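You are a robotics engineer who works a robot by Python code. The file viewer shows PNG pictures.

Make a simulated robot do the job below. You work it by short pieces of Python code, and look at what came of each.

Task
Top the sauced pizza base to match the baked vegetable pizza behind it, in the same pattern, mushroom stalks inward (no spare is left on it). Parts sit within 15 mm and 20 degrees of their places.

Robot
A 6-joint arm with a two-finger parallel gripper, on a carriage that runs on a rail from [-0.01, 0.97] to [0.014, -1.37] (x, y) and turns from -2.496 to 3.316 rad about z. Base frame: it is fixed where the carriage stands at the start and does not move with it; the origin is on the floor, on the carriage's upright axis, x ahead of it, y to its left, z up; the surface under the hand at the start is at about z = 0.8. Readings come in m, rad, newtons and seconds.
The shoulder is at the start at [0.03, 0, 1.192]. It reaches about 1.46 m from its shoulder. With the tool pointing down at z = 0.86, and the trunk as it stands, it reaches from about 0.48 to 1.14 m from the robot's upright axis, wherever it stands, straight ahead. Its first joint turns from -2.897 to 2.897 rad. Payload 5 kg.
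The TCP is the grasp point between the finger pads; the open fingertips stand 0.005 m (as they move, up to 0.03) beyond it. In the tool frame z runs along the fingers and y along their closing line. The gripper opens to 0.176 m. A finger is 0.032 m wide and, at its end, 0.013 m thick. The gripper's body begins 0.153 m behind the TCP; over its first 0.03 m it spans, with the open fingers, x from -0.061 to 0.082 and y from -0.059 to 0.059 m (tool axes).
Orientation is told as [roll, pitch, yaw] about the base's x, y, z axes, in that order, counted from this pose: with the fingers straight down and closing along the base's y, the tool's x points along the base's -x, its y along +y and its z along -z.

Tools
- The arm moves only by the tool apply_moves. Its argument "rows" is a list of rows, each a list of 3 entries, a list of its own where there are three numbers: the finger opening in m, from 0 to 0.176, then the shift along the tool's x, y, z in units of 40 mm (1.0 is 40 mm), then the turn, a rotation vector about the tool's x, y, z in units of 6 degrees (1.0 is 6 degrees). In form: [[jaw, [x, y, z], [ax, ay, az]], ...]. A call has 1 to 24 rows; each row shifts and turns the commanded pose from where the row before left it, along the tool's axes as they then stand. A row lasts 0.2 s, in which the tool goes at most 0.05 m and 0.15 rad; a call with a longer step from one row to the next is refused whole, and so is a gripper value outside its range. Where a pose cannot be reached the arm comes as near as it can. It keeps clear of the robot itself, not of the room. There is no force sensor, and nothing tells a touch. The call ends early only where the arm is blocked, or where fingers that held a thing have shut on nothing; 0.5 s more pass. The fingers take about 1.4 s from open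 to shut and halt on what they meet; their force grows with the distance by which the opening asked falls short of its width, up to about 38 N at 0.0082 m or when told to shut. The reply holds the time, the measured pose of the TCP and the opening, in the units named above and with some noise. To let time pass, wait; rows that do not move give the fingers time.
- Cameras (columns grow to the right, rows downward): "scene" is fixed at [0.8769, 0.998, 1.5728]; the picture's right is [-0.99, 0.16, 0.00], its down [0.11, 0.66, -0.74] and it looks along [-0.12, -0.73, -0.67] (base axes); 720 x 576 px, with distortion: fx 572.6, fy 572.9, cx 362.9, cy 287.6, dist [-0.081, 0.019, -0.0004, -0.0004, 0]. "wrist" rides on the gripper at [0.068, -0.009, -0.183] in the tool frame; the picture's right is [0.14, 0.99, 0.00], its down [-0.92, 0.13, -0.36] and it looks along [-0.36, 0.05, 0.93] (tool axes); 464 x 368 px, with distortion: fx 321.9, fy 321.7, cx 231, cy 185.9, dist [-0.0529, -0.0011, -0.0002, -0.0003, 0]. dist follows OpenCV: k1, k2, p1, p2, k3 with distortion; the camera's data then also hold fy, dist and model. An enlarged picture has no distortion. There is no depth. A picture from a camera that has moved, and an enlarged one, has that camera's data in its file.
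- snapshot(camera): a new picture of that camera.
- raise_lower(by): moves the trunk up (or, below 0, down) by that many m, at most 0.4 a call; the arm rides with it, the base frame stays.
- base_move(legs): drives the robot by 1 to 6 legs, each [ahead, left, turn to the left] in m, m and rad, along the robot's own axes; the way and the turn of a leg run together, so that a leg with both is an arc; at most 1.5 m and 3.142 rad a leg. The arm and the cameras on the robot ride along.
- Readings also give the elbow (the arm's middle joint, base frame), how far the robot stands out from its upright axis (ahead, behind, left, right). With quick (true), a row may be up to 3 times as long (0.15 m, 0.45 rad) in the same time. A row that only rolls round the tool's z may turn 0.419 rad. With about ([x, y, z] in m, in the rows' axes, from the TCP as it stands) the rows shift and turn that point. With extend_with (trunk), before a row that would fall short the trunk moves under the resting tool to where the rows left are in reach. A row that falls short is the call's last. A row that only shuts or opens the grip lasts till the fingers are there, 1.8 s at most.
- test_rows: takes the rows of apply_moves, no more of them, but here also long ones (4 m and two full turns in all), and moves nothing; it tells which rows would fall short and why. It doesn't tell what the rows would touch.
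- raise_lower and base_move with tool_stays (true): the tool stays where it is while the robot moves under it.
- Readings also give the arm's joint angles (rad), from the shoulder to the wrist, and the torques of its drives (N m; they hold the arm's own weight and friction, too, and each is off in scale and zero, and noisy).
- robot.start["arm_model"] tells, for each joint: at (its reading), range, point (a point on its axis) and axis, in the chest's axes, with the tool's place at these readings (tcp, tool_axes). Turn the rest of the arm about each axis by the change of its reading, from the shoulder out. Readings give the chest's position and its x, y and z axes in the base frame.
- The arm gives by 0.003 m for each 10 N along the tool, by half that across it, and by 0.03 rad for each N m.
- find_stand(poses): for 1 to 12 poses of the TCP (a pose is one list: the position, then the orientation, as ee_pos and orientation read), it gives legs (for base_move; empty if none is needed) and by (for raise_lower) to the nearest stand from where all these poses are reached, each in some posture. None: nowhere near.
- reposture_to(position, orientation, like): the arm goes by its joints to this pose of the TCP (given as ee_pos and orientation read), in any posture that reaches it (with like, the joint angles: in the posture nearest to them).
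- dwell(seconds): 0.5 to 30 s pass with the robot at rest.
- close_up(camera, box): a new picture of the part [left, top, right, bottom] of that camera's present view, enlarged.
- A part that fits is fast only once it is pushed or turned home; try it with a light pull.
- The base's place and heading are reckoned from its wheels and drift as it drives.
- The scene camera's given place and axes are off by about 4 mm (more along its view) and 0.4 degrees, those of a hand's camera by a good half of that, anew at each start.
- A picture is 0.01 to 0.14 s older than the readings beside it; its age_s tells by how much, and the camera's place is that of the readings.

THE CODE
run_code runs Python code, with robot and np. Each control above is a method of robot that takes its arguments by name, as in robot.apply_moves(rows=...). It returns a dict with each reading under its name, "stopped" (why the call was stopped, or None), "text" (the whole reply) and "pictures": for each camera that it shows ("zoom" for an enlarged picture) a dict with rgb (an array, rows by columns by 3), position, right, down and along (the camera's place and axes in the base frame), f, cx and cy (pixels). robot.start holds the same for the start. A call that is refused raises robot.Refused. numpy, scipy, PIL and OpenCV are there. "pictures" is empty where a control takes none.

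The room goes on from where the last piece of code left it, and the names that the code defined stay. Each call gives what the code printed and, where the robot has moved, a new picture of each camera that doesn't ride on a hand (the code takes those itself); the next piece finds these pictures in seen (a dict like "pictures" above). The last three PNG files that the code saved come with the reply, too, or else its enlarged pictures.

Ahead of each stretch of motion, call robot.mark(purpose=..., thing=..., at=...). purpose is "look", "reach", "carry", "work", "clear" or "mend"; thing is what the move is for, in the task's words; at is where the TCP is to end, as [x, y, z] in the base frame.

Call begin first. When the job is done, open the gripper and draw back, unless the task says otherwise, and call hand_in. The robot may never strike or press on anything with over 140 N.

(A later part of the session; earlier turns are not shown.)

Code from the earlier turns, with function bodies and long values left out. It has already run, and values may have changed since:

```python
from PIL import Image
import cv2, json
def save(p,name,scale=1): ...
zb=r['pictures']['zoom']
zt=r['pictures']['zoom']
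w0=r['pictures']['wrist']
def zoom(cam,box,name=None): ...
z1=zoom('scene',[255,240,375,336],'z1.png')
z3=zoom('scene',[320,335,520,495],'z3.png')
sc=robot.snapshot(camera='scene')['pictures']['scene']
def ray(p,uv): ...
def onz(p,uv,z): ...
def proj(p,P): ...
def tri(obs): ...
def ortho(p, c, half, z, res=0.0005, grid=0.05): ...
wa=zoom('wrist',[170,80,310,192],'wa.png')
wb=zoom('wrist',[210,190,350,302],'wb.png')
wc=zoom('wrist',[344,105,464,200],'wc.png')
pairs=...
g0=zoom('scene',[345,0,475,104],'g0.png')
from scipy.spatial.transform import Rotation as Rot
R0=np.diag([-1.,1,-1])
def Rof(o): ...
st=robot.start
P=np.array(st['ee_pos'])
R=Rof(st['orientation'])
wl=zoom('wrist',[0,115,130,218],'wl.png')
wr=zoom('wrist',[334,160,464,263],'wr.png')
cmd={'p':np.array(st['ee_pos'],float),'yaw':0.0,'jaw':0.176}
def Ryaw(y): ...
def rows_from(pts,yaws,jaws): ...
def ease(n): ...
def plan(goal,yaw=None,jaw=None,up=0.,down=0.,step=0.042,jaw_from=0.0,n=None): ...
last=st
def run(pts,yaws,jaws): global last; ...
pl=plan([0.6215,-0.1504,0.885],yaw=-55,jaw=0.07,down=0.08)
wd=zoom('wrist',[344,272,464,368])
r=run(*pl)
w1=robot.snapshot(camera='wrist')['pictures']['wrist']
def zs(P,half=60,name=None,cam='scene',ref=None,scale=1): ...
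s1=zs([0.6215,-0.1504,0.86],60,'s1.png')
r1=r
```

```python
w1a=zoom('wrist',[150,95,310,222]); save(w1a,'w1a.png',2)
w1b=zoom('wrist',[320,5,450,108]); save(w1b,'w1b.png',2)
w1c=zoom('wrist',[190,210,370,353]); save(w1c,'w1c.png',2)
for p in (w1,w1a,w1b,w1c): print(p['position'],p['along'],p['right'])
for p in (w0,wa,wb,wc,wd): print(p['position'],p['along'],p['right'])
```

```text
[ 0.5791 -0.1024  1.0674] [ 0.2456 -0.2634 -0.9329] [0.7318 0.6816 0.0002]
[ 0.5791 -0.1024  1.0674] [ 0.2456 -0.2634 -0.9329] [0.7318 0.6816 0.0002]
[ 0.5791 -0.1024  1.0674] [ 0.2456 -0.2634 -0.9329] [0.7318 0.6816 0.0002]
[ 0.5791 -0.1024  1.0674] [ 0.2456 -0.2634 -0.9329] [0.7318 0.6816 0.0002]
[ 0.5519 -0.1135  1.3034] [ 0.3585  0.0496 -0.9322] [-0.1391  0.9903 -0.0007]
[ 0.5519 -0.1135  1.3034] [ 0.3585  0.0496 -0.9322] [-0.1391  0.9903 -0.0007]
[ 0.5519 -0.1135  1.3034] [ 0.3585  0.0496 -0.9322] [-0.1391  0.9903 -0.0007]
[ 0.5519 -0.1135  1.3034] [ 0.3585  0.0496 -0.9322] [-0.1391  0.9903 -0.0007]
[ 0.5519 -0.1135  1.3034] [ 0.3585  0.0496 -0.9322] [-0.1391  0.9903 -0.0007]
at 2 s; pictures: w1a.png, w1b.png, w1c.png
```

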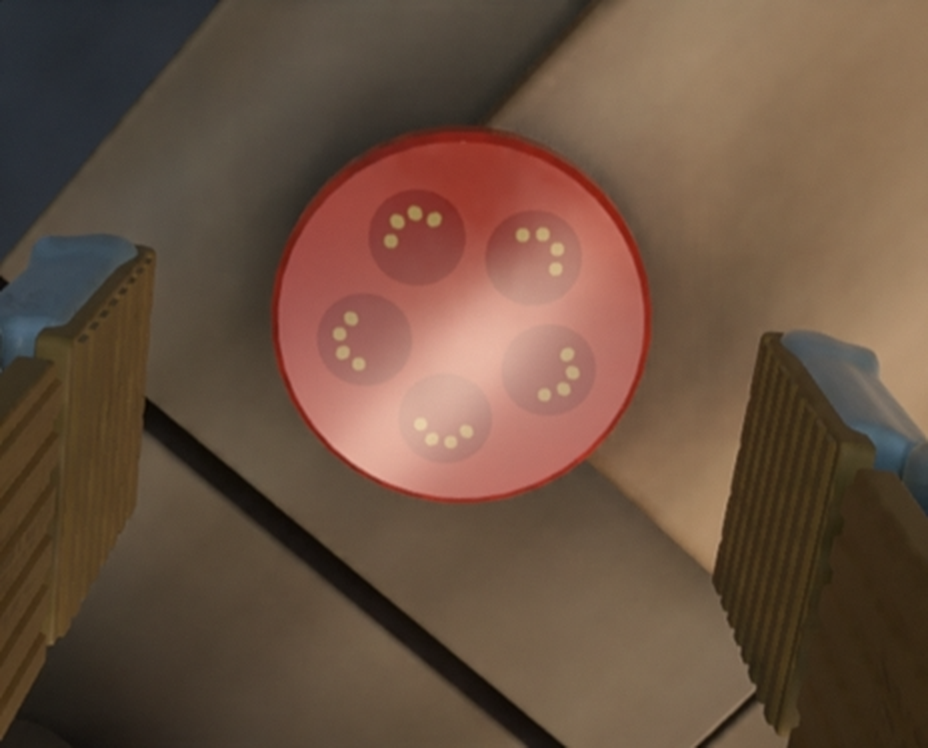

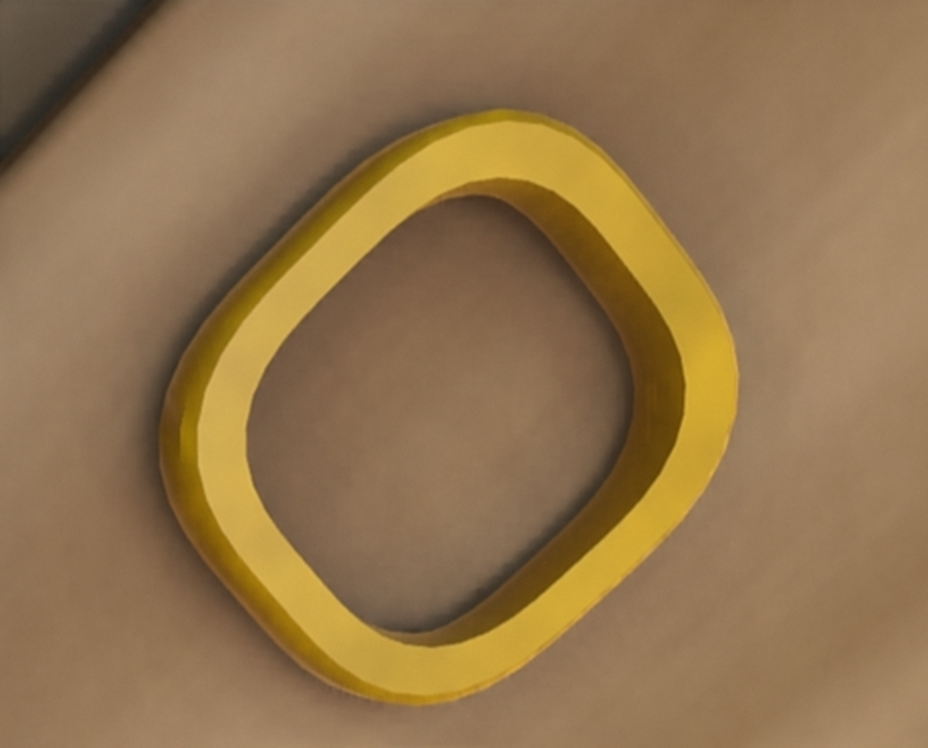

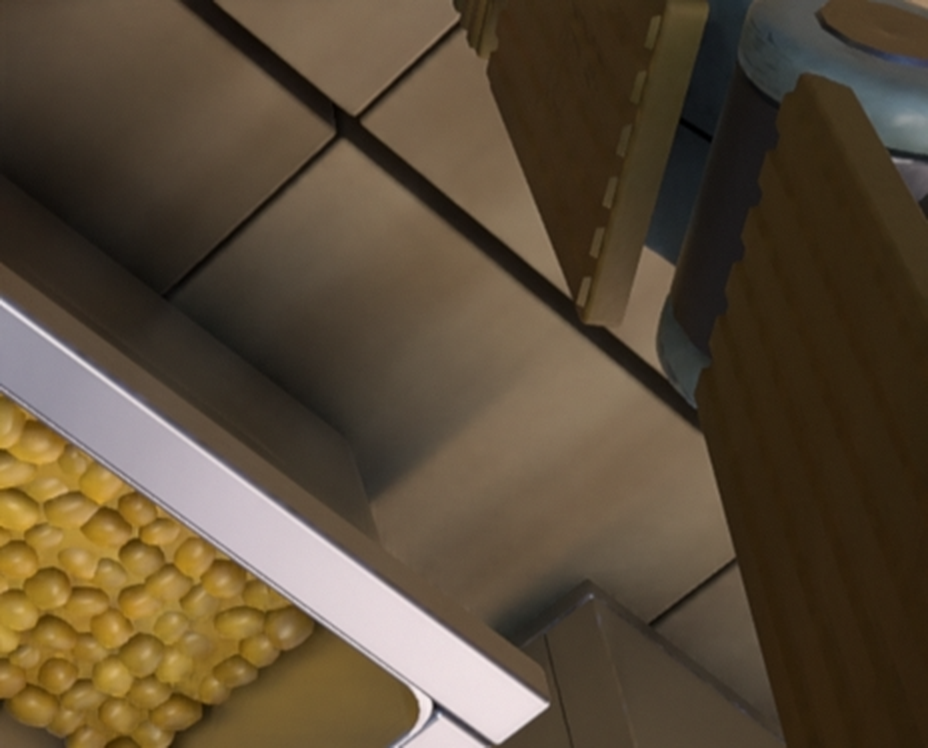

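```python
from scipy.optimize import least_squares
h=lambda u,v:(u/2-.25,v/2-.25)
def isscene(p): return abs(p['position'][2]-1.5728)<1e-4 and abs(p['position'][1]-0.998)<1e-4
def corr(p,cal=None):
    cal=CAL if cal is None else cal
    c=cal[:6] if isscene(p) else cal[6:12]
    A=np.c_[p['right'],p['down'],p['along']]
    q=dict(p); q['position']=p['position']+A@c[:3]; B=A@Rot.from_rotvec(c[3:]).as_matrix()
    q['right'],q['down'],q['along']=B.T
    return q
PTS={k:list(v) for k,v in pairs.items() if k not in('gol','bol','mozB','board corner2','board corner3','yellow')}
PTS['tomA(far corner)']=[(s1,(361.2,376.8)),(wa,(96.8,99)),(w1a,h(461.8,324.2))]
PTS['yellow']=[(zt,(451.5,171)),(wa,(360.5,221)),(w1b,h(465,415))]
PTS['seam']=[(s1,(151,378)),(w1c,h(346,125)),(w0,h(338,307))]
PTS['binc']=[(w1c,h(549,704)),(w0,h(271,415))]
PTS['mozB']=[(z1,(218,505)),(wd,h(322,68))]
PTS['stonec']=[(z1,(198,572)),(wd,h(437,117))]
PTS['bm eye1']=[(zb,(413,137)),(wd,h(450,568))]
PTS['bm eye2']=[(zb,(456,150)),(wd,h(520,514))]
PTS['mushB eye1']=[(s1,(102,413)),(wa,(97,326))]
PTS['mushB eye2']=[(s1,(125,446)),(wa,(148.5,322))]
# fingertip corners: (reading, [(pic, sx, sy, uv)])
FT=[(st,[(g0,-1,-1,(235,357)),(g0,1,-1,(313,353)),(wl,1,-1,h(579,152)),(wl,-1,-1,h(590,497)),(wr,1,1,h(265,110)),(wr,-1,1,h(167,420))]),
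    (r1,[(s1,-1,-1,(397,246)),(s1,1,-1,(456,275)),(w1a,1,-1,h(155,250)),(w1a,1,1,h(763,335)),(w1a,-1,1,h(714,580))])]
def BA(verbose=True):
    global CAL,XP,FE
    keys=list(PTS); X0=np.array([tri(PTS[k])[0] for k in keys])
    vk=sorted({tuple(p['position']) for k in keys for p,_ in PTS[k] if not isscene(p)})
    nv=len(vk);nf=len(FT)
    def unpack(x): return x[:12],x[12:12+6*nv].reshape(-1,6),x[12+6*nv:12+6*nv+3*nf].reshape(-1,3),x[12+6*nv+3*nf],x[13+6*nv+3*nf:].reshape(-1,3)
    def res(x,lab=None):
        cal,V,F,hw,X=unpack(x); out=[]
        for k,Xi in zip(keys,X):
            for p,uv in PTS[k]:
                c=cal.copy()
                if not isscene(p): c[6:]+=V[vk.index(tuple(p['position']))]
                e=(proj(corr(p,c),Xi)-uv)/(1.0 if isscene(p) else 0.7); out+=list(e)
                if lab is not None: lab.append((k,e))
        for (rd,ob),f in zip(FT,F):
            for p,sx,sy,uv in ob:
                Xi=np.array(rd['ee_pos'])+Rof(rd['orientation'])@np.array([sx*hw,sy*(rd['width']/2+f[1])+f[2],f[0]])
                e=(proj(corr(p,cal),Xi)-uv)/2.5; out+=list(e)
                if lab is not None: lab.append(('tip',e))
            out+=[f[1]/0.001,f[2]/0.0004]
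        out+=list(cal/np.array([.004,.004,.006,.006,.006,.006,.0022,.0022,.003,.0035,.0035,.0035]))
        out+=list((V/np.array([.0004]*3+[.0008]*3)).ravel())+[(hw-.0158)/.0004]
        return np.array(out)
    x0=np.r_[np.zeros(12+6*nv),np.tile([.02,0,0],nf),.016,X0.ravel()]
    s=least_squares(res,x0,x_scale=0.001,loss='soft_l1',f_scale=2)
    cal,V,F,hw,X=unpack(s.x); CAL=cal; XP=dict(zip(keys,X)); FE=F
    sd=np.sqrt(np.diag(np.linalg.inv(s.jac.T@s.jac))); sdc,_,sdF,_,sdX=unpack(sd)
    print('cal',cal,'\nsd',sdc,'\nhw',hw,'cost',s.cost)
    for (rd,_),f,sf in zip(FT,F,sdF): print('w',rd['width'],f,sf)
    if verbose:
        for k,Xi,si in zip(keys,X,sdX): print(k,Xi,si)
    lab=[];res(s.x,lab);print([(k,e.round(1)) for k,e in lab if np.abs(e).max()>2])
BA()
```

```text
cal [ 0.0017  0.0012  0.0045  0.0016 -0.0051  0.0023  0.0035  0.0007 -0.0007
 -0.0011 -0.002  -0.0002] 
sd [0.0028 0.0034 0.004  0.0025 0.0022 0.0023 0.0007 0.0011 0.0024 0.0021
 0.0024 0.0017] 
hw 0.015758147900778393 cost 11.057839086567514
w 0.176 [ 0.0003  0.0006 -0.0003] [0.0029 0.0005 0.0003]
w 0.0702 [ 0.0254  0.0001 -0.0002] [0.003  0.0004 0.0003]
tomA(far corner) [ 0.6247 -0.1487  0.8222] [0.0005 0.0006 0.0031]
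tomB(board edge) [ 0.8762 -0.0489  0.8221] [0.0011 0.0009 0.003 ]
tomC(table) [0.6052 0.2239 0.8086] [0.0009 0.0012 0.0028]
mozA [ 0.7816 -0.004   0.8214] [0.0009 0.0008 0.0029]
mushA eye1 [0.8505 0.0682 0.8234] [0.001  0.001  0.0029]
mushA eye2 [0.8256 0.0669 0.8234] [0.001  0.001  0.0028]
mushB eye1 [ 0.7314 -0.1377  0.8237] [0.0007 0.0007 0.003 ]
mushB eye2 [ 0.7259 -0.1133  0.8237] [0.0007 0.0007 0.003 ]
board corner [0.6114 0.1961 0.8108] [0.0009 0.0012 0.0028]
yellow [ 0.6626 -0.0219  0.8235] [0.0006 0.0007 0.0029]
seam [ 0.7038 -0.1944  0.8016] [0.0007 0.0008 0.0031]
binc [ 0.775  -0.2259  0.8674] [0.0022 0.0015 0.0035]
mozB [0.893  0.2372 0.8088] [0.0013 0.0015 0.0028]
stonec [0.9008 0.2691 0.8133] [0.0014 0.0015 0.0028]
bm eye1 [1.0386 0.3123 0.8293] [0.0017 0.0018 0.0029]
bm eye2 [1.0164 0.3248 0.8292] [0.0017 0.0018 0.0029]
[('seam', array([-2. , -0.7]))]
at 2 s; pictures: none, as the robot has not moved
```

```python
def rebase(): cmd['p']=np.array(last['ee_pos'],float)
def down_grip(goal,jaw,yaw=None,n=3):
    rebase()
    pts,yaws,jaws=plan(goal,yaw=yaw,down=0.015,n=n)
    return run(list(pts)+[pts[-1]],list(yaws)+[yaws[-1]],list(jaws)+[jaw])
r=down_grip([0.6247,-0.1485,0.8425],0.048)
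r2=r
s2=zs([0.6215,-0.1504,0.86],60,'s2.png')
w2a=zoom('wrist',[150,105,310,232]); save(w2a,'w2a.png',2)
print(r['joint torques'])
```

```text
rows 4 stopped None pos [0.6251, -0.1466, 0.843] err [0.0004 0.0019 0.0005] ori [  0.       0.1719 -54.9467] w 0.0488 t 4.0
[-0.5, -75.11, -2.29, -8.4, -0.86, 0.09, -0.26]
at 4 s; pictures: scene, s2.png, w2a.png
```

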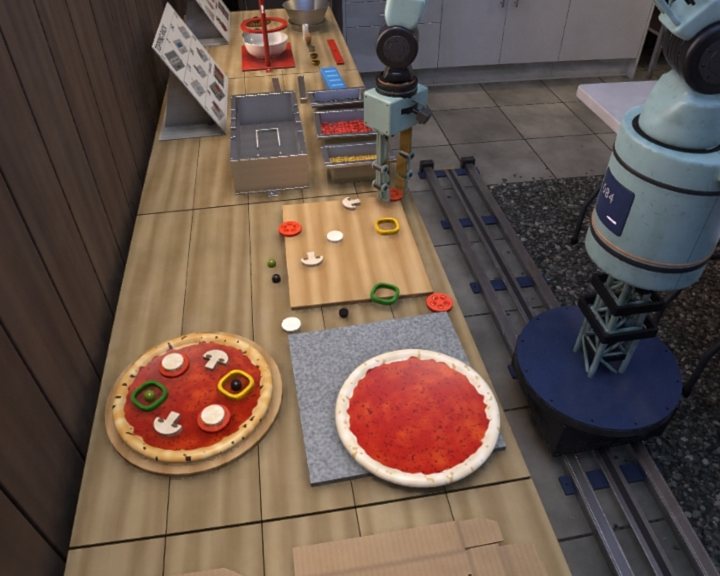

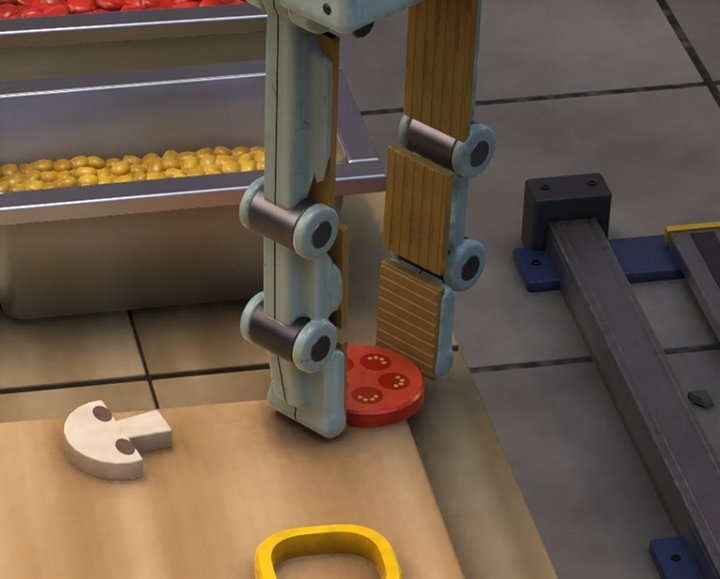

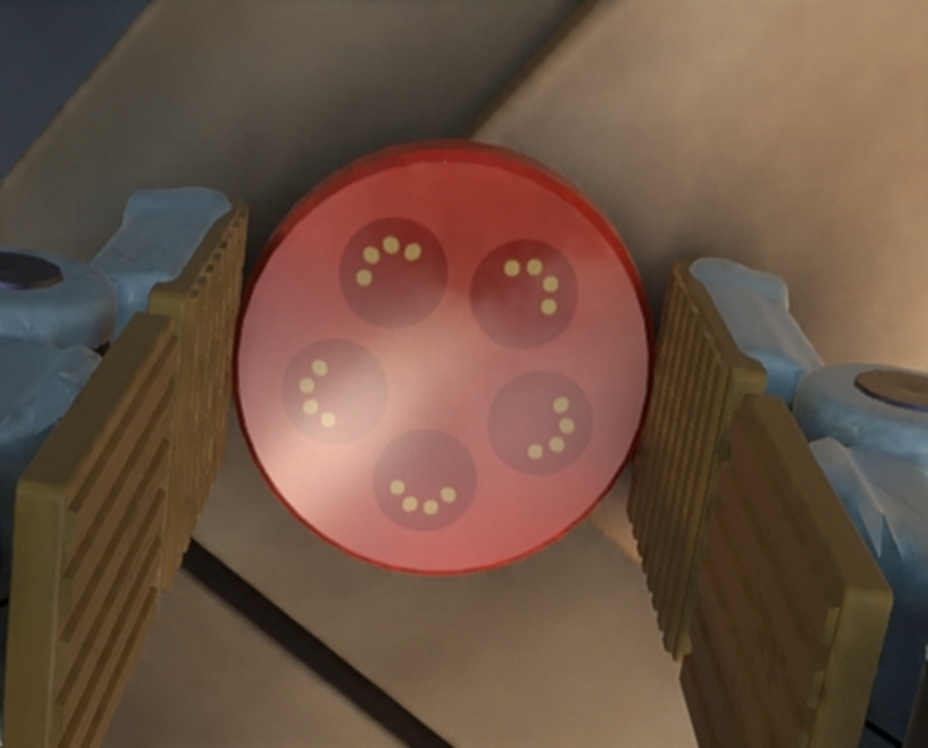

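```python
PTS['tomA held']=[(w2a,h(np.mean([393,524,540,424,334]),np.mean([272,294,423,480,391]))),(s2,(360,377))]
FT.append((r2,[(s2,1,-1,(434,380)),(w2a,1,-1,h(247,206)),(w2a,1,1,h(674,263)),(w2a,-1,1,h(627,510))]))
BA(False)
def circ(P):
    A=np.c_[2*P[:,:2],np.ones(len(P))];s=np.linalg.lstsq(A,(P[:,:2]**2).sum(1),rcond=None)[0]
    r=np.sqrt(s[2]+s[0]**2+s[1]**2);return s[:2],r,np.std(np.linalg.norm(P[:,:2]-s[:2],axis=1))
Image.fromarray(ortho(corr(zb),(1.06,0.39),0.15,0.8293,res=0.0003,grid=0)).save('ob.png')
Image.fromarray(ortho(corr(z3),(0.71,0.48),0.15,0.8213,res=0.0003,grid=0)).save('o3.png')
```

```text
cal [ 0.0013  0.0027  0.0014  0.0014 -0.0046  0.002   0.0038  0.001  -0.0005
 -0.0003 -0.0014 -0.0001] 
sd [0.0027 0.0035 0.0037 0.0026 0.0021 0.0022 0.0006 0.0011 0.0024 0.002
 0.0024 0.0017] 
hw 0.015794797251794973 cost 21.81604228276021
w 0.176 [0.0004 0.0006 0.    ] [0.0029 0.0005 0.0003]
w 0.0702 [0.0263 0.0003 0.0001] [0.0031 0.0004 0.0003]
w 0.0488 [ 0.0277  0.0007 -0.0006] [0.0031 0.0004 0.0004]
[('seam', array([-2.1, -0.7])), ('tomA held', array([2.3, 0.6]))]
at 4 s; pictures: ob.png, o3.png
```

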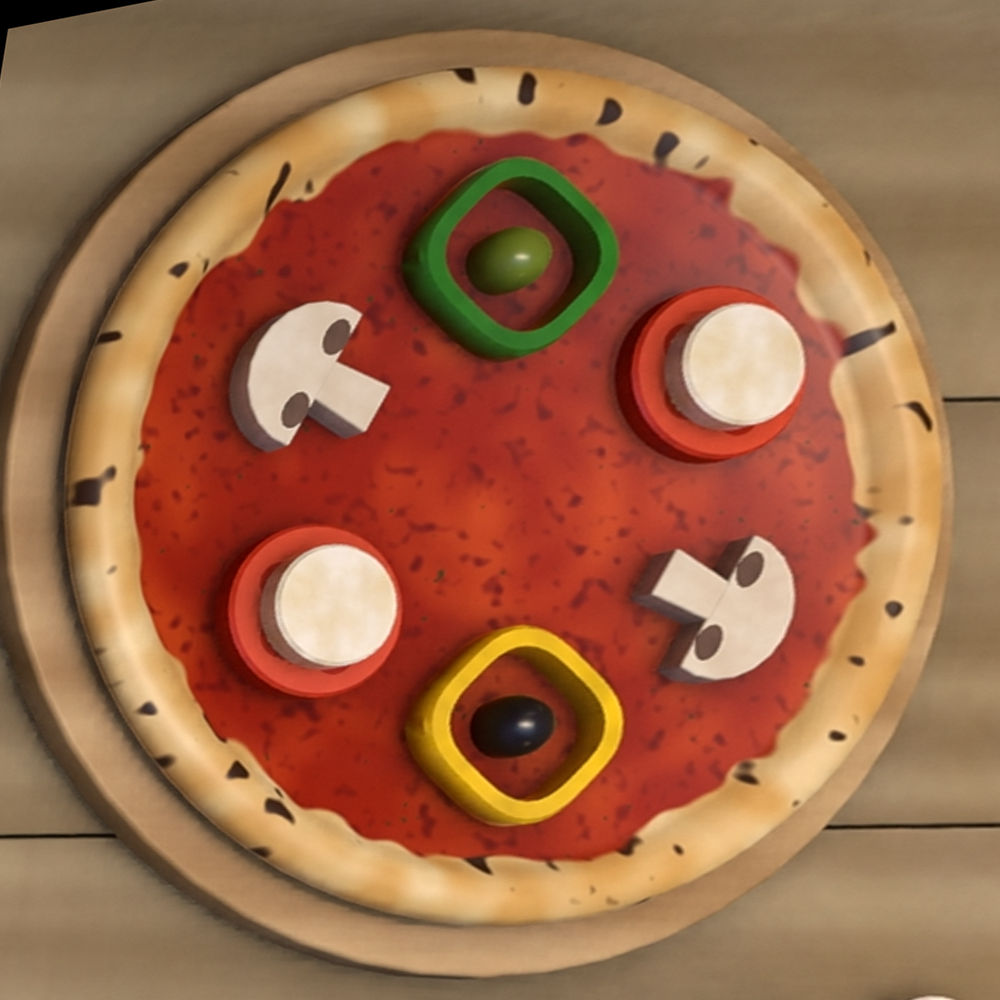

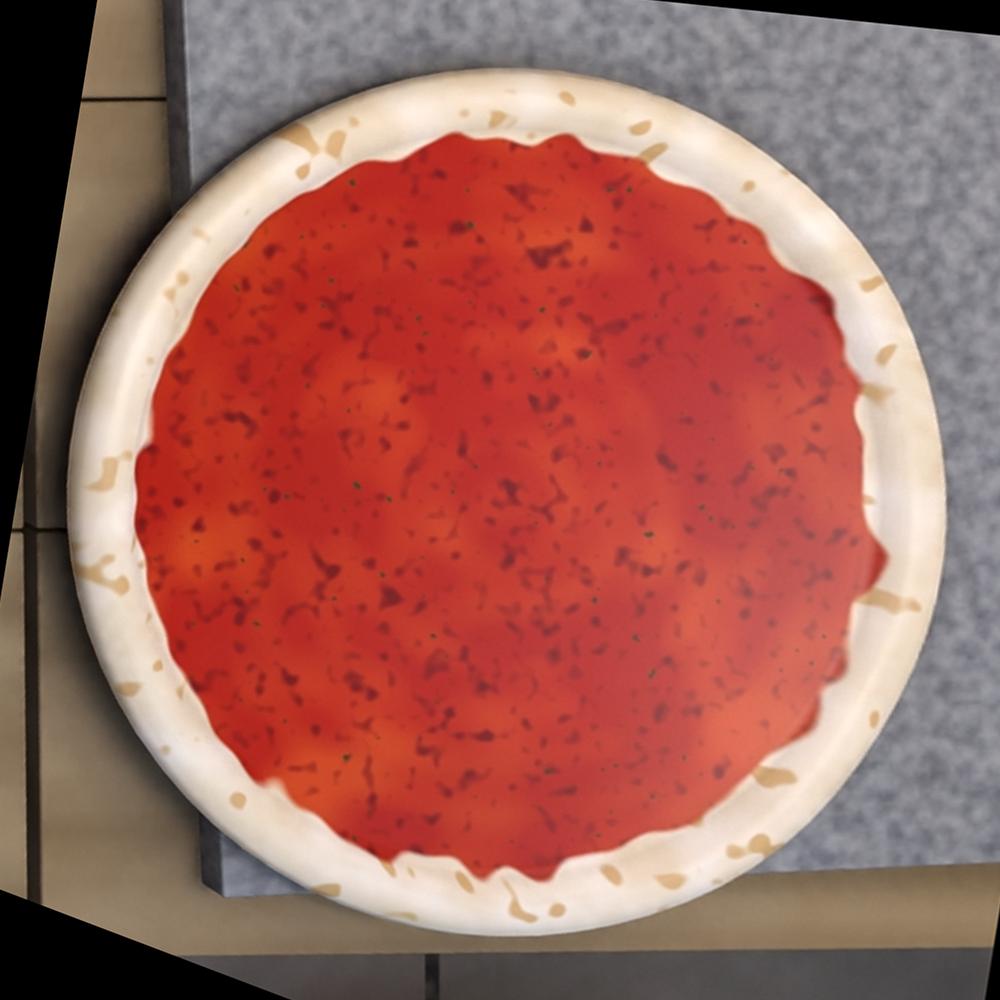

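```python
C=np.array([0.7103,0.4807])
def spot(a,z): a=np.radians(a+1.0); return np.r_[C+0.070*np.array([np.cos(a),np.sin(a)]),z]
robot.mark(purpose='carry',thing='tomato slice',at=spot(120,0.851).tolist())
rebase()
r=run(*plan(spot(120,0.872),jaw=0.045,up=0.12,down=0.07,step=0.048)); r3=r
w3=robot.snapshot(camera='wrist')['pictures']['wrist']; save(w3,'w3.png',2)
s3=zs(spot(120,0.85),60,'s3.png')
w3a=zoom('wrist',[150,105,310,232]); save(w3a,'w3a.png',2)
```

```text
rows 21 stopped None pos [0.6698, 0.5392, 0.8704] err [-0.0044 -0.0015 -0.0016] ori [  0.0573  -0.1146 -54.8894] w 0.0452 t 8.6
at 9 s; pictures: scene, w3.png, s3.png, w3a.png
```

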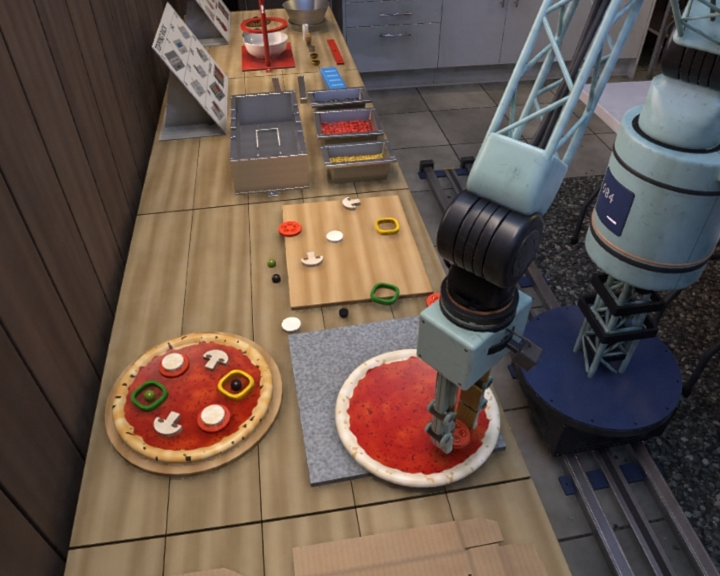

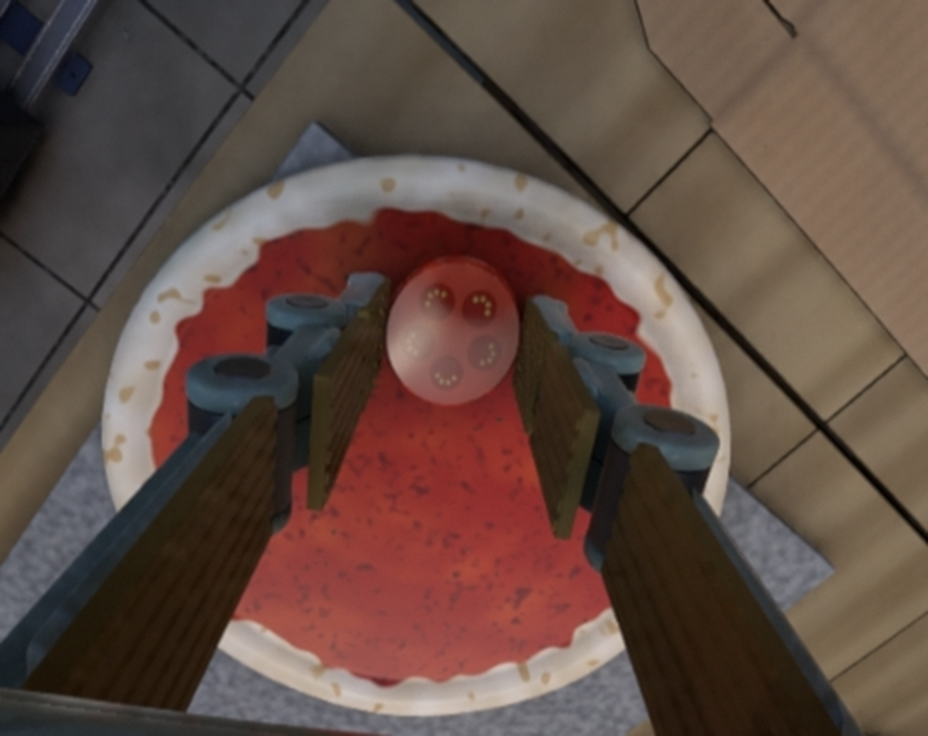

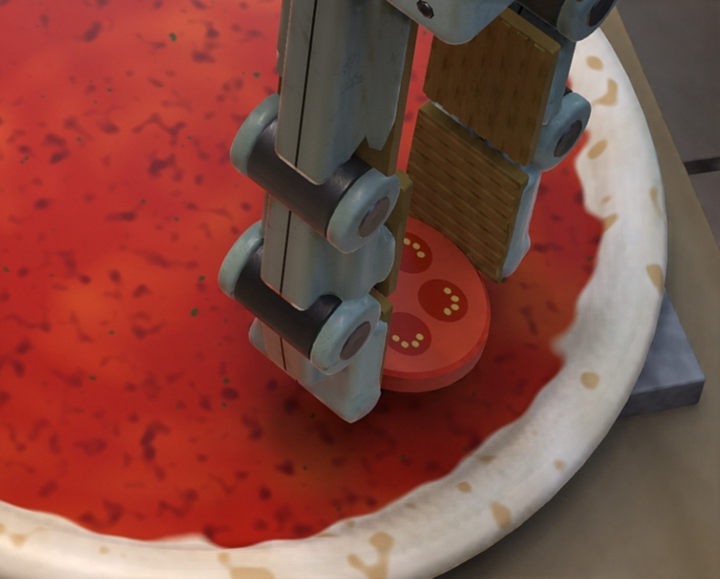

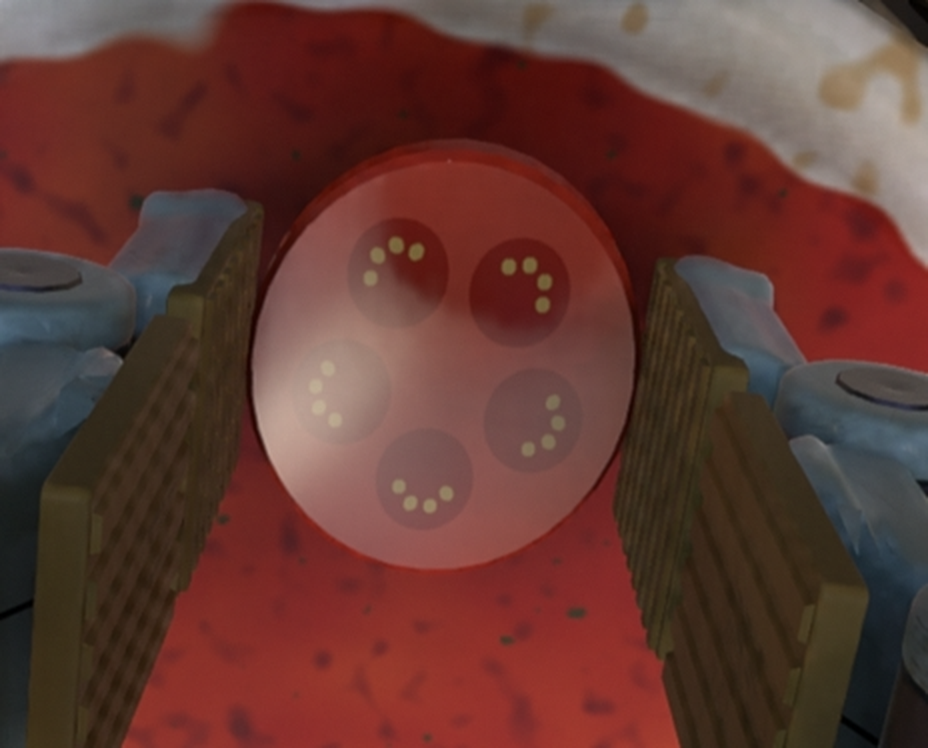

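```python
w3b=zoom('wrist',[120,200,320,359]); save(w3b,'w3b.png',2)
w3c=zoom('wrist',[40,55,380,325]); 
a=ortho(corr(w3b),(0.74,0.46),0.09,0.8213,res=0.0003,grid=0); b=ortho(corr(z3),(0.74,0.46),0.09,0.8213,res=0.0003,grid=0)
Image.fromarray(np.hstack([a,b])).save('cmp.png')
def hp(im):
    g=im[...,0].astype(np.float32); return cv2.GaussianBlur(g,(0,0),1.2)-cv2.GaussianBlur(g,(0,0),8)
def match(pa,pb,c,z,half=0.015,m=0.009,res=0.0003):
    A=hp(ortho(corr(pa),c,half,z,res,0));B=hp(ortho(corr(pb),c,half+m,z,res,0))
    S=cv2.matchTemplate(B,A,cv2.TM_CCOEFF_NORMED);i,j=np.unravel_index(S.argmax(),S.shape)
    def sub(v,k): return k+(0.5*(v[k-1]-v[k+1])/(v[k-1]-2*v[k]+v[k+1]) if 0<k<len(v)-1 else 0)
    ii,jj=sub(S[:,j],i),sub(S[i],j)
    d=np.array([m-ii*res,m-jj*res])
    return S.max(),[(pa,proj(corr(pa),np.r_[c,z])),(pb,proj(corr(pb),np.r_[np.array(c)+d,z]))],d
for i,c in enumerate([(0.71,0.48),(0.74,0.50),(0.70,0.45),(0.75,0.45),(0.78,0.47),(0.73,0.40),(0.77,0.42)]):
    s,o,d=match(w3b,z3,c,0.8213); print(c,round(float(s),2),d)
    if s>0.6: PTS['sauce%d'%i]=o
PTS['stonec2']=[(s3,(704,379)),(w3,h(315,122))]
PTS['seed3']=[(s3,(443,300)),(w3a,h(519,292))]
FT.append((r3,[(s3,1,-1,(500,283)),(w3a,1,-1,h(262,208)),(w3a,1,1,h(659,261)),(w3a,-1,1,h(613,508))]))
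BA()
Image.fromarray(ortho(corr(w3),(0.71,0.48),0.15,XP['sauce0'][2]+0.003,res=0.0003,grid=0)).save('o3.png')
```

```text
(0.71, 0.48) 0.98 [0.0012 0.0035]
(0.74, 0.5) 0.47 [0.0012 0.0036]
(0.7, 0.45) 0.68 [0.0012 0.0036]
(0.75, 0.45) 0.98 [0.0012 0.0036]
(0.78, 0.47) 0.98 [0.0011 0.0036]
(0.73, 0.4) 0.97 [0.0013 0.0038]
(0.77, 0.42) 0.98 [0.0011 0.0038]
cal [-0.001  -0.0011  0.0052 -0.0005 -0.0028  0.002   0.0037  0.0006  0.0002
 -0.0015 -0.0015  0.0009] 
sd [0.002  0.0025 0.0021 0.0021 0.0018 0.0016 0.0006 0.0011 0.0024 0.0018
 0.0021 0.0014] 
hw 0.015765830463391625 cost 28.25683821179952
w 0.176 [ 0.0008  0.0004 -0.    ] [0.0027 0.0005 0.0003]
w 0.0702 [0.0261 0.0001 0.    ] [0.0029 0.0004 0.0003]
w 0.0488 [ 0.0277  0.0006 -0.0007] [0.003  0.0004 0.0004]
w 0.0452 [0.0253 0.0005 0.0001] [0.0029 0.0004 0.0003]
tomA(far corner) [ 0.6246 -0.1482  0.8215] [0.0004 0.0006 0.0029]
tomB(board edge) [ 0.876  -0.0487  0.8214] [0.0007 0.0007 0.0028]
tomC(table) [0.6055 0.224  0.8086] [0.0005 0.0008 0.0026]
mozA [ 0.7815 -0.0037  0.8209] [0.0006 0.0007 0.0028]
mushA eye1 [0.8505 0.0683 0.8229] [0.0006 0.0007 0.0027]
mushA eye2 [0.8256 0.0671 0.823 ] [0.0005 0.0007 0.0027]
mushB eye1 [ 0.7313 -0.1373  0.823 ] [0.0005 0.0007 0.0029]
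mushB eye2 [ 0.7257 -0.1129  0.823 ] [0.0005 0.0006 0.0028]
board corner [0.6116 0.1963 0.8107] [0.0005 0.0007 0.0026]
yellow [ 0.6626 -0.0216  0.823 ] [0.0005 0.0006 0.0028]
seam [ 0.7036 -0.1938  0.8008] [0.0006 0.0008 0.003 ]
binc [ 0.7749 -0.2255  0.8665] [0.0021 0.0015 0.0035]
mozB [0.8931 0.2371 0.8086] [0.0006 0.0008 0.0027]
stonec [0.9009 0.2689 0.8132] [0.0007 0.0008 0.0027]
bm eye1 [1.0387 0.312  0.8291] [0.0009 0.0009 0.0027]
bm eye2 [1.0166 0.3245 0.8291] [0.0008 0.0009 0.0027]
tomA held [ 0.6245 -0.1467  0.8221] [0.0006 0.0008 0.003 ]
sauce0 [0.7108 0.4789 0.8188] [0.0005 0.0008 0.003 ]
sauce2 [0.7007 0.4486 0.8186] [0.0005 0.001  0.0031]
sauce3 [0.7509 0.4489 0.8191] [0.0006 0.0009 0.003 ]
sauce4 [0.781  0.4691 0.8194] [0.0006 0.0008 0.0029]
sauce5 [0.7308 0.3984 0.8188] [0.0005 0.0011 0.003 ]
sauce6 [0.7709 0.4188 0.8192] [0.0006 0.001  0.003 ]
stonec2 [0.5888 0.556  0.8149] [0.0007 0.0009 0.0032]
seed3 [0.6652 0.5568 0.8704] [0.0005 0.0006 0.0028]
[('tomA held', array([2.5, 0.6]))]
at 9 s; pictures: w3b.png, cmp.png, o3.png
```

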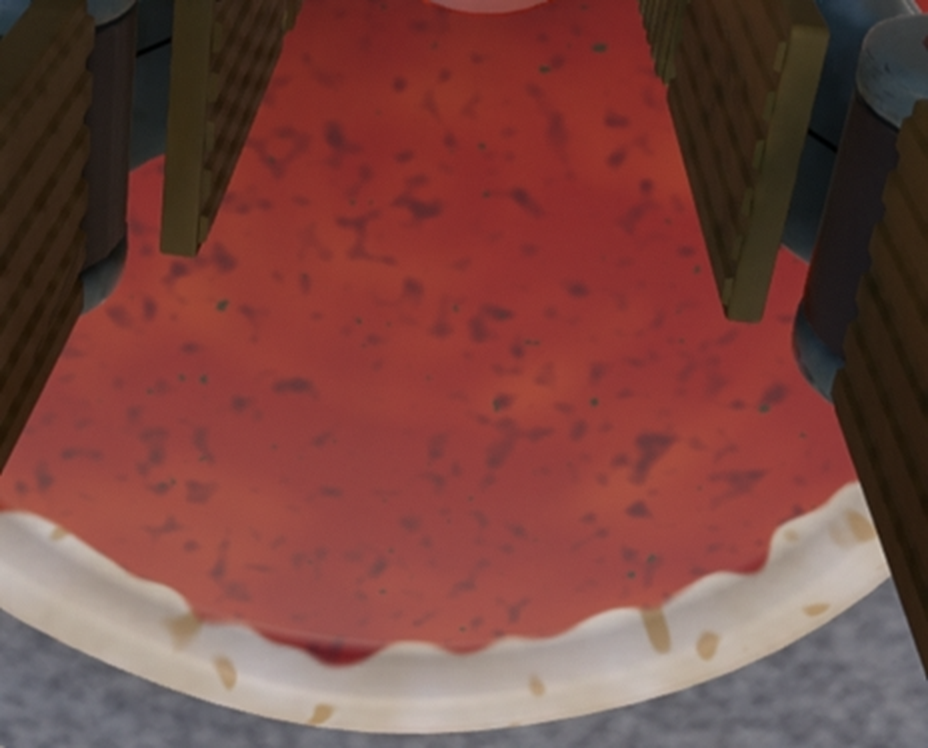

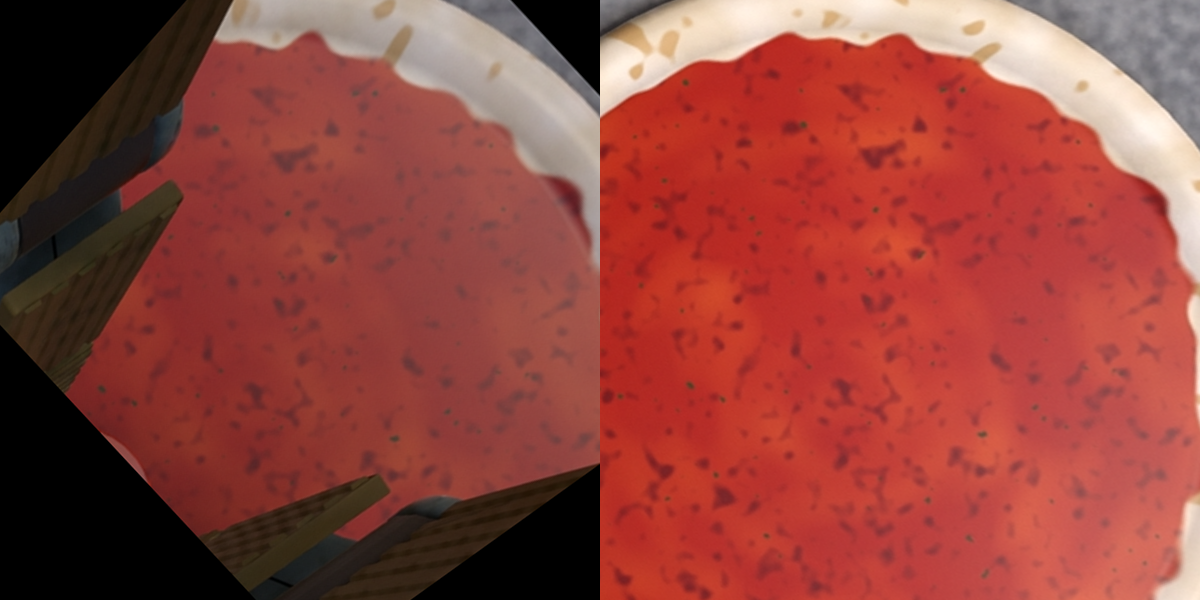

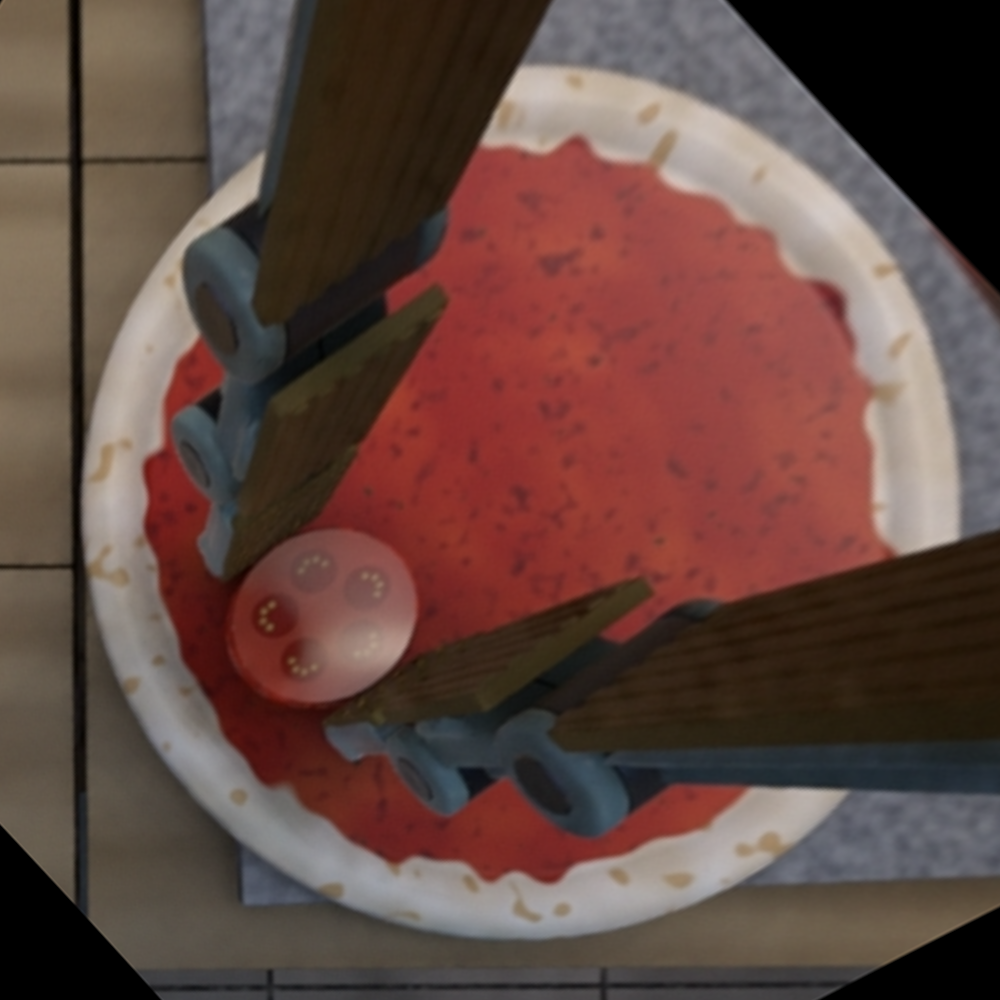

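```python
PTS['seed3']=[(s3,(443,300)),(w3a,h(398,272))]
PTS['seed3b']=[(s3,(407,333)),(w3a,h(519,292))]
BA()
```

```text
cal [ 0.0015  0.0005  0.0058  0.0012 -0.0045  0.002   0.0037  0.0014 -0.0001
  0.0005 -0.0012 -0.    ] 
sd [0.002  0.0025 0.0021 0.0021 0.0018 0.0016 0.0006 0.0011 0.0024 0.0018
 0.0021 0.0014] 
hw 0.01573874087032534 cost 25.015372784659256
w 0.176 [-0.0001  0.0002  0.    ] [0.0028 0.0005 0.0003]
w 0.0702 [0.0252 0.0001 0.    ] [0.0029 0.0004 0.0003]
w 0.0488 [ 0.0267  0.0006 -0.0007] [0.003  0.0004 0.0004]
w 0.0452 [0.0246 0.0006 0.0001] [0.0029 0.0004 0.0003]
tomA(far corner) [ 0.6246 -0.1482  0.8224] [0.0004 0.0006 0.0029]
tomB(board edge) [ 0.8755 -0.0486  0.8221] [0.0007 0.0007 0.0029]
tomC(table) [0.6051 0.2239 0.809 ] [0.0005 0.0008 0.0026]
mozA [ 0.7811 -0.0037  0.8216] [0.0006 0.0007 0.0028]
mushA eye1 [0.85   0.0682 0.8235] [0.0006 0.0007 0.0027]
mushA eye2 [0.8251 0.067  0.8235] [0.0005 0.0007 0.0027]
mushB eye1 [ 0.731  -0.1373  0.8239] [0.0005 0.0007 0.0029]
mushB eye2 [ 0.7255 -0.1129  0.8239] [0.0005 0.0006 0.0029]
board corner [0.6112 0.1962 0.8111] [0.0005 0.0007 0.0026]
yellow [ 0.6625 -0.0217  0.8237] [0.0005 0.0006 0.0028]
seam [ 0.7034 -0.1937  0.8018] [0.0006 0.0007 0.003 ]
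binc [ 0.775  -0.2256  0.8667] [0.0021 0.0015 0.0035]
mozB [0.8924 0.237  0.8089] [0.0006 0.0008 0.0027]
stonec [0.9002 0.2688 0.8134] [0.0007 0.0008 0.0027]
bm eye1 [1.0378 0.312  0.8292] [0.0009 0.0009 0.0028]
bm eye2 [1.0157 0.3244 0.8291] [0.0008 0.0009 0.0027]
tomA held [ 0.6244 -0.1467  0.8231] [0.0006 0.0008 0.003 ]
sauce0 [0.7104 0.4798 0.821 ] [0.0005 0.0008 0.003 ]
sauce2 [0.7004 0.4499 0.821 ] [0.0005 0.001  0.0031]
sauce3 [0.7504 0.4499 0.821 ] [0.0006 0.0009 0.003 ]
sauce4 [0.7803 0.4699 0.8211] [0.0006 0.0008 0.0029]
sauce5 [0.7304 0.3999 0.8209] [0.0006 0.0011 0.003 ]
sauce6 [0.7703 0.42   0.8211] [0.0006 0.001  0.003 ]
stonec2 [0.5886 0.5561 0.8157] [0.0007 0.0009 0.0031]
seed3 [0.6582 0.5451 0.8512] [0.0005 0.0006 0.0028]
seed3b [0.6698 0.5528 0.8513] [0.0005 0.0006 0.0028]
[('tomA held', array([2.4, 0.6]))]
at 9 s; pictures: none, as the robot has not moved
```

```python
C=np.array([0.7090,0.4772]); ZS=0.821
r=down_grip(spot(120,0.8487),0.066)
s4=zs(spot(120,0.84),60,'s4.png'); print(r['joint torques'])
if r['stopped'] is None:
    robot.mark(purpose='reach',thing='second tomato slice',at=[0.8755,-0.0486,0.842])
    rebase()
    r=run(*plan([0.8755,-0.0486,0.868],up=0.11,down=0.07,step=0.048)); r5=r
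    w5a=zoom('wrist',[150,105,310,232]); save(w5a,'w5a.png',2)
    s5=zs([0.8755,-0.0486,0.84],60,'s5.png')
```

```text
rows 4 stopped None pos [0.6737, 0.5382, 0.8492] err [0.0008 0.001  0.0005] ori [  0.       0.     -54.8894] w 0.0664 t 9.7
[-1.1, -94.82, -2.09, -19.54, -0.76, -0.02, -0.29]
rows 19 stopped None pos [0.8736, -0.0521, 0.8673] err [-0.0019 -0.0035 -0.0007] ori [ -0.0573   0.2865 -54.9467] w 0.0664 t 13.9
at 14 s; pictures: scene, s4.png, w5a.png, s5.png
```

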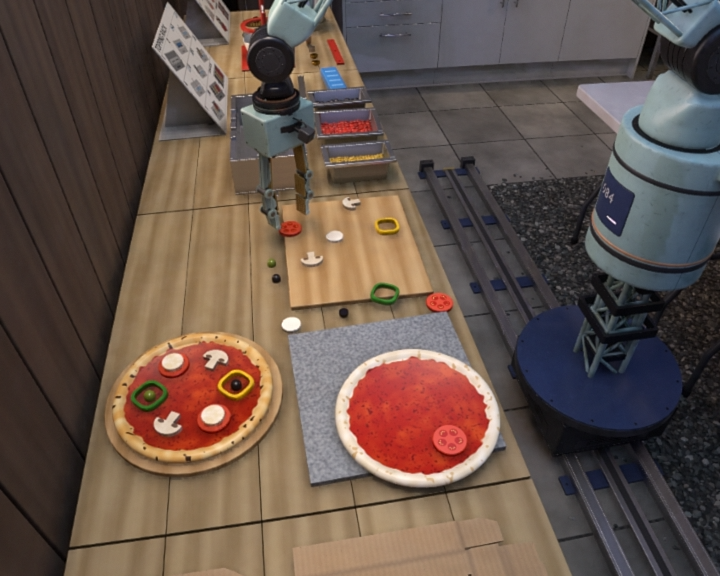

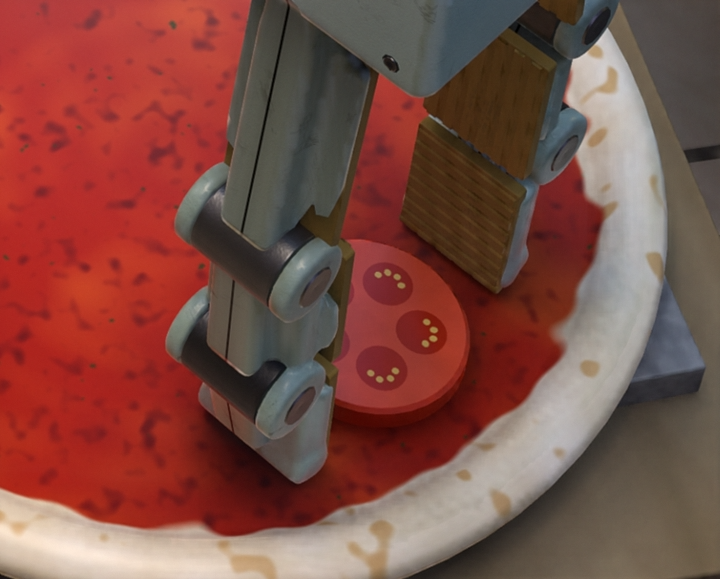

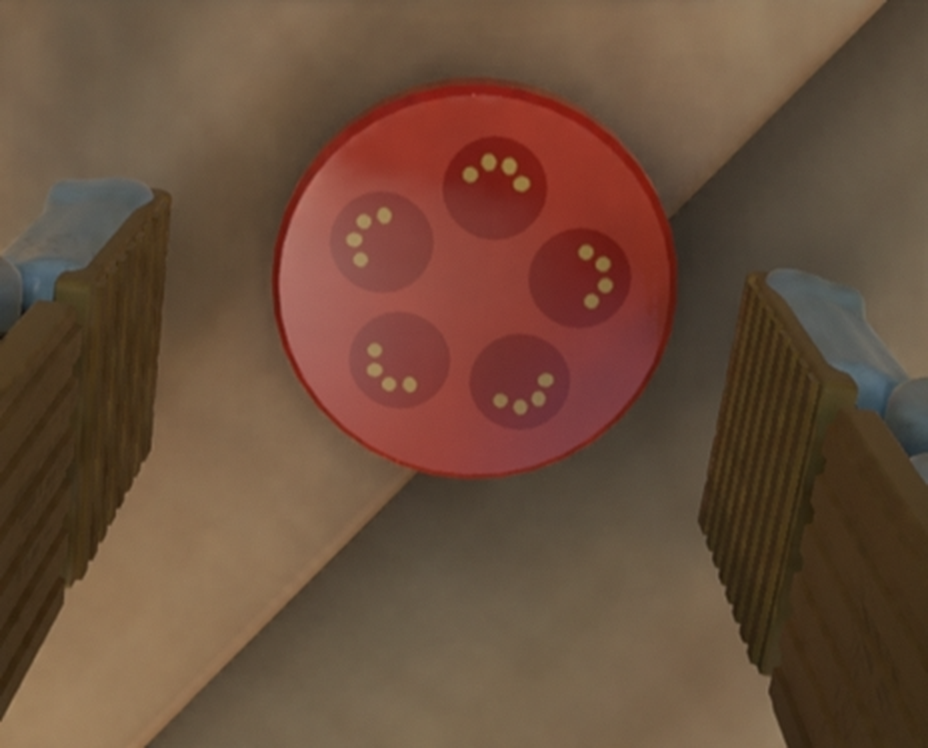

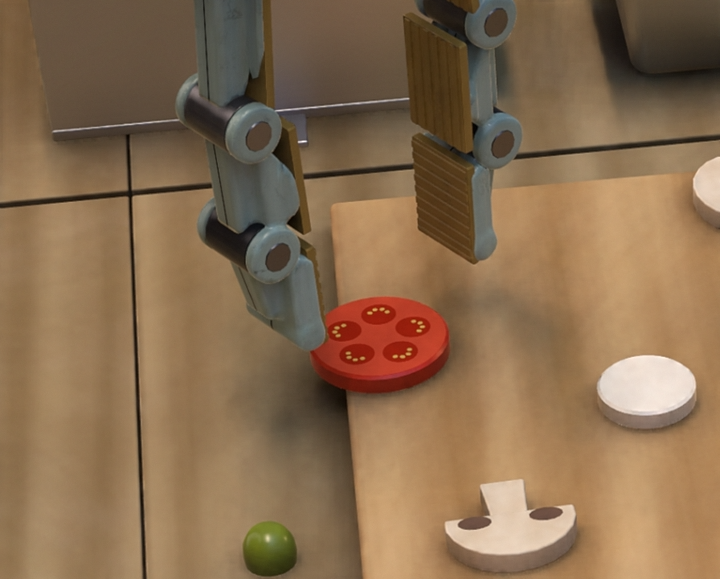

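```python
uv=h(np.mean([494,579,519,399,382]),np.mean([188,278,381,360,241]))
PTS['tomB(board edge)']=[(s5,(np.mean([378,413,400,357,343]),np.mean([314,327,351,354,331]))),(wb,(101,231)),(w5a,uv)]
FT.append((r5,[(s5,1,-1,(474,264)),(s5,-1,-1,(417,230)),(w5a,1,-1,h(172,196)),(w5a,1,1,h(748,274)),(w5a,-1,1,h(699,520))]))
BA(False)
print(XP['tomB(board edge)'],onz(corr(w5a),uv,0.822))
w5=robot.snapshot(camera='wrist')['pictures']['wrist']; save(w5,'w5.png',2)
w5b=zoom('wrist',[230,0,464,186]); save(w5b,'w5b.png',2)
def check(name='chk.png',z=0.829):
    p=zoom('scene',[320,335,520,495])
    im=ortho(corr(p),C,0.15,z,res=0.0003,grid=0)
    for a in range(0,360,60):
        q=spot(a,z); cv2.drawMarker(im,(int(500-(q[1]-C[1])/.0003),int(500-(q[0]-C[0])/.0003)),(0,255,255),0,15,1)
    Image.fromarray(im).save(name); return p
check();
```

```text
cal [ 0.0021  0.0009  0.0062  0.0019 -0.0049  0.0024  0.0037  0.0012 -0.0005
 -0.     -0.0012 -0.0004] 
sd [0.002  0.0024 0.002  0.0019 0.0018 0.0015 0.0005 0.001  0.0024 0.0018
 0.002  0.0013] 
hw 0.015717125874316888 cost 34.6923539197829
w 0.176 [-0.0001  0.0004  0.    ] [0.0027 0.0005 0.0003]
w 0.0702 [ 0.025   0.0001 -0.    ] [0.0029 0.0004 0.0003]
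w 0.0488 [ 0.0268  0.0007 -0.0007] [0.003  0.0004 0.0004]
w 0.0452 [0.0247 0.0007 0.    ] [0.0029 0.0004 0.0003]
w 0.0664 [ 0.0209 -0.0004  0.0003] [0.0029 0.0004 0.0003]
[('tomA held', array([2.4, 0.6])), ('tip', array([ 0.6, -2.4])), ('tip', array([ 0.1, -2.2]))]
[ 0.8753 -0.0485  0.8234] [ 0.8754 -0.0487  0.822 ]
at 14 s; pictures: w5.png, w5b.png, chk.png
```

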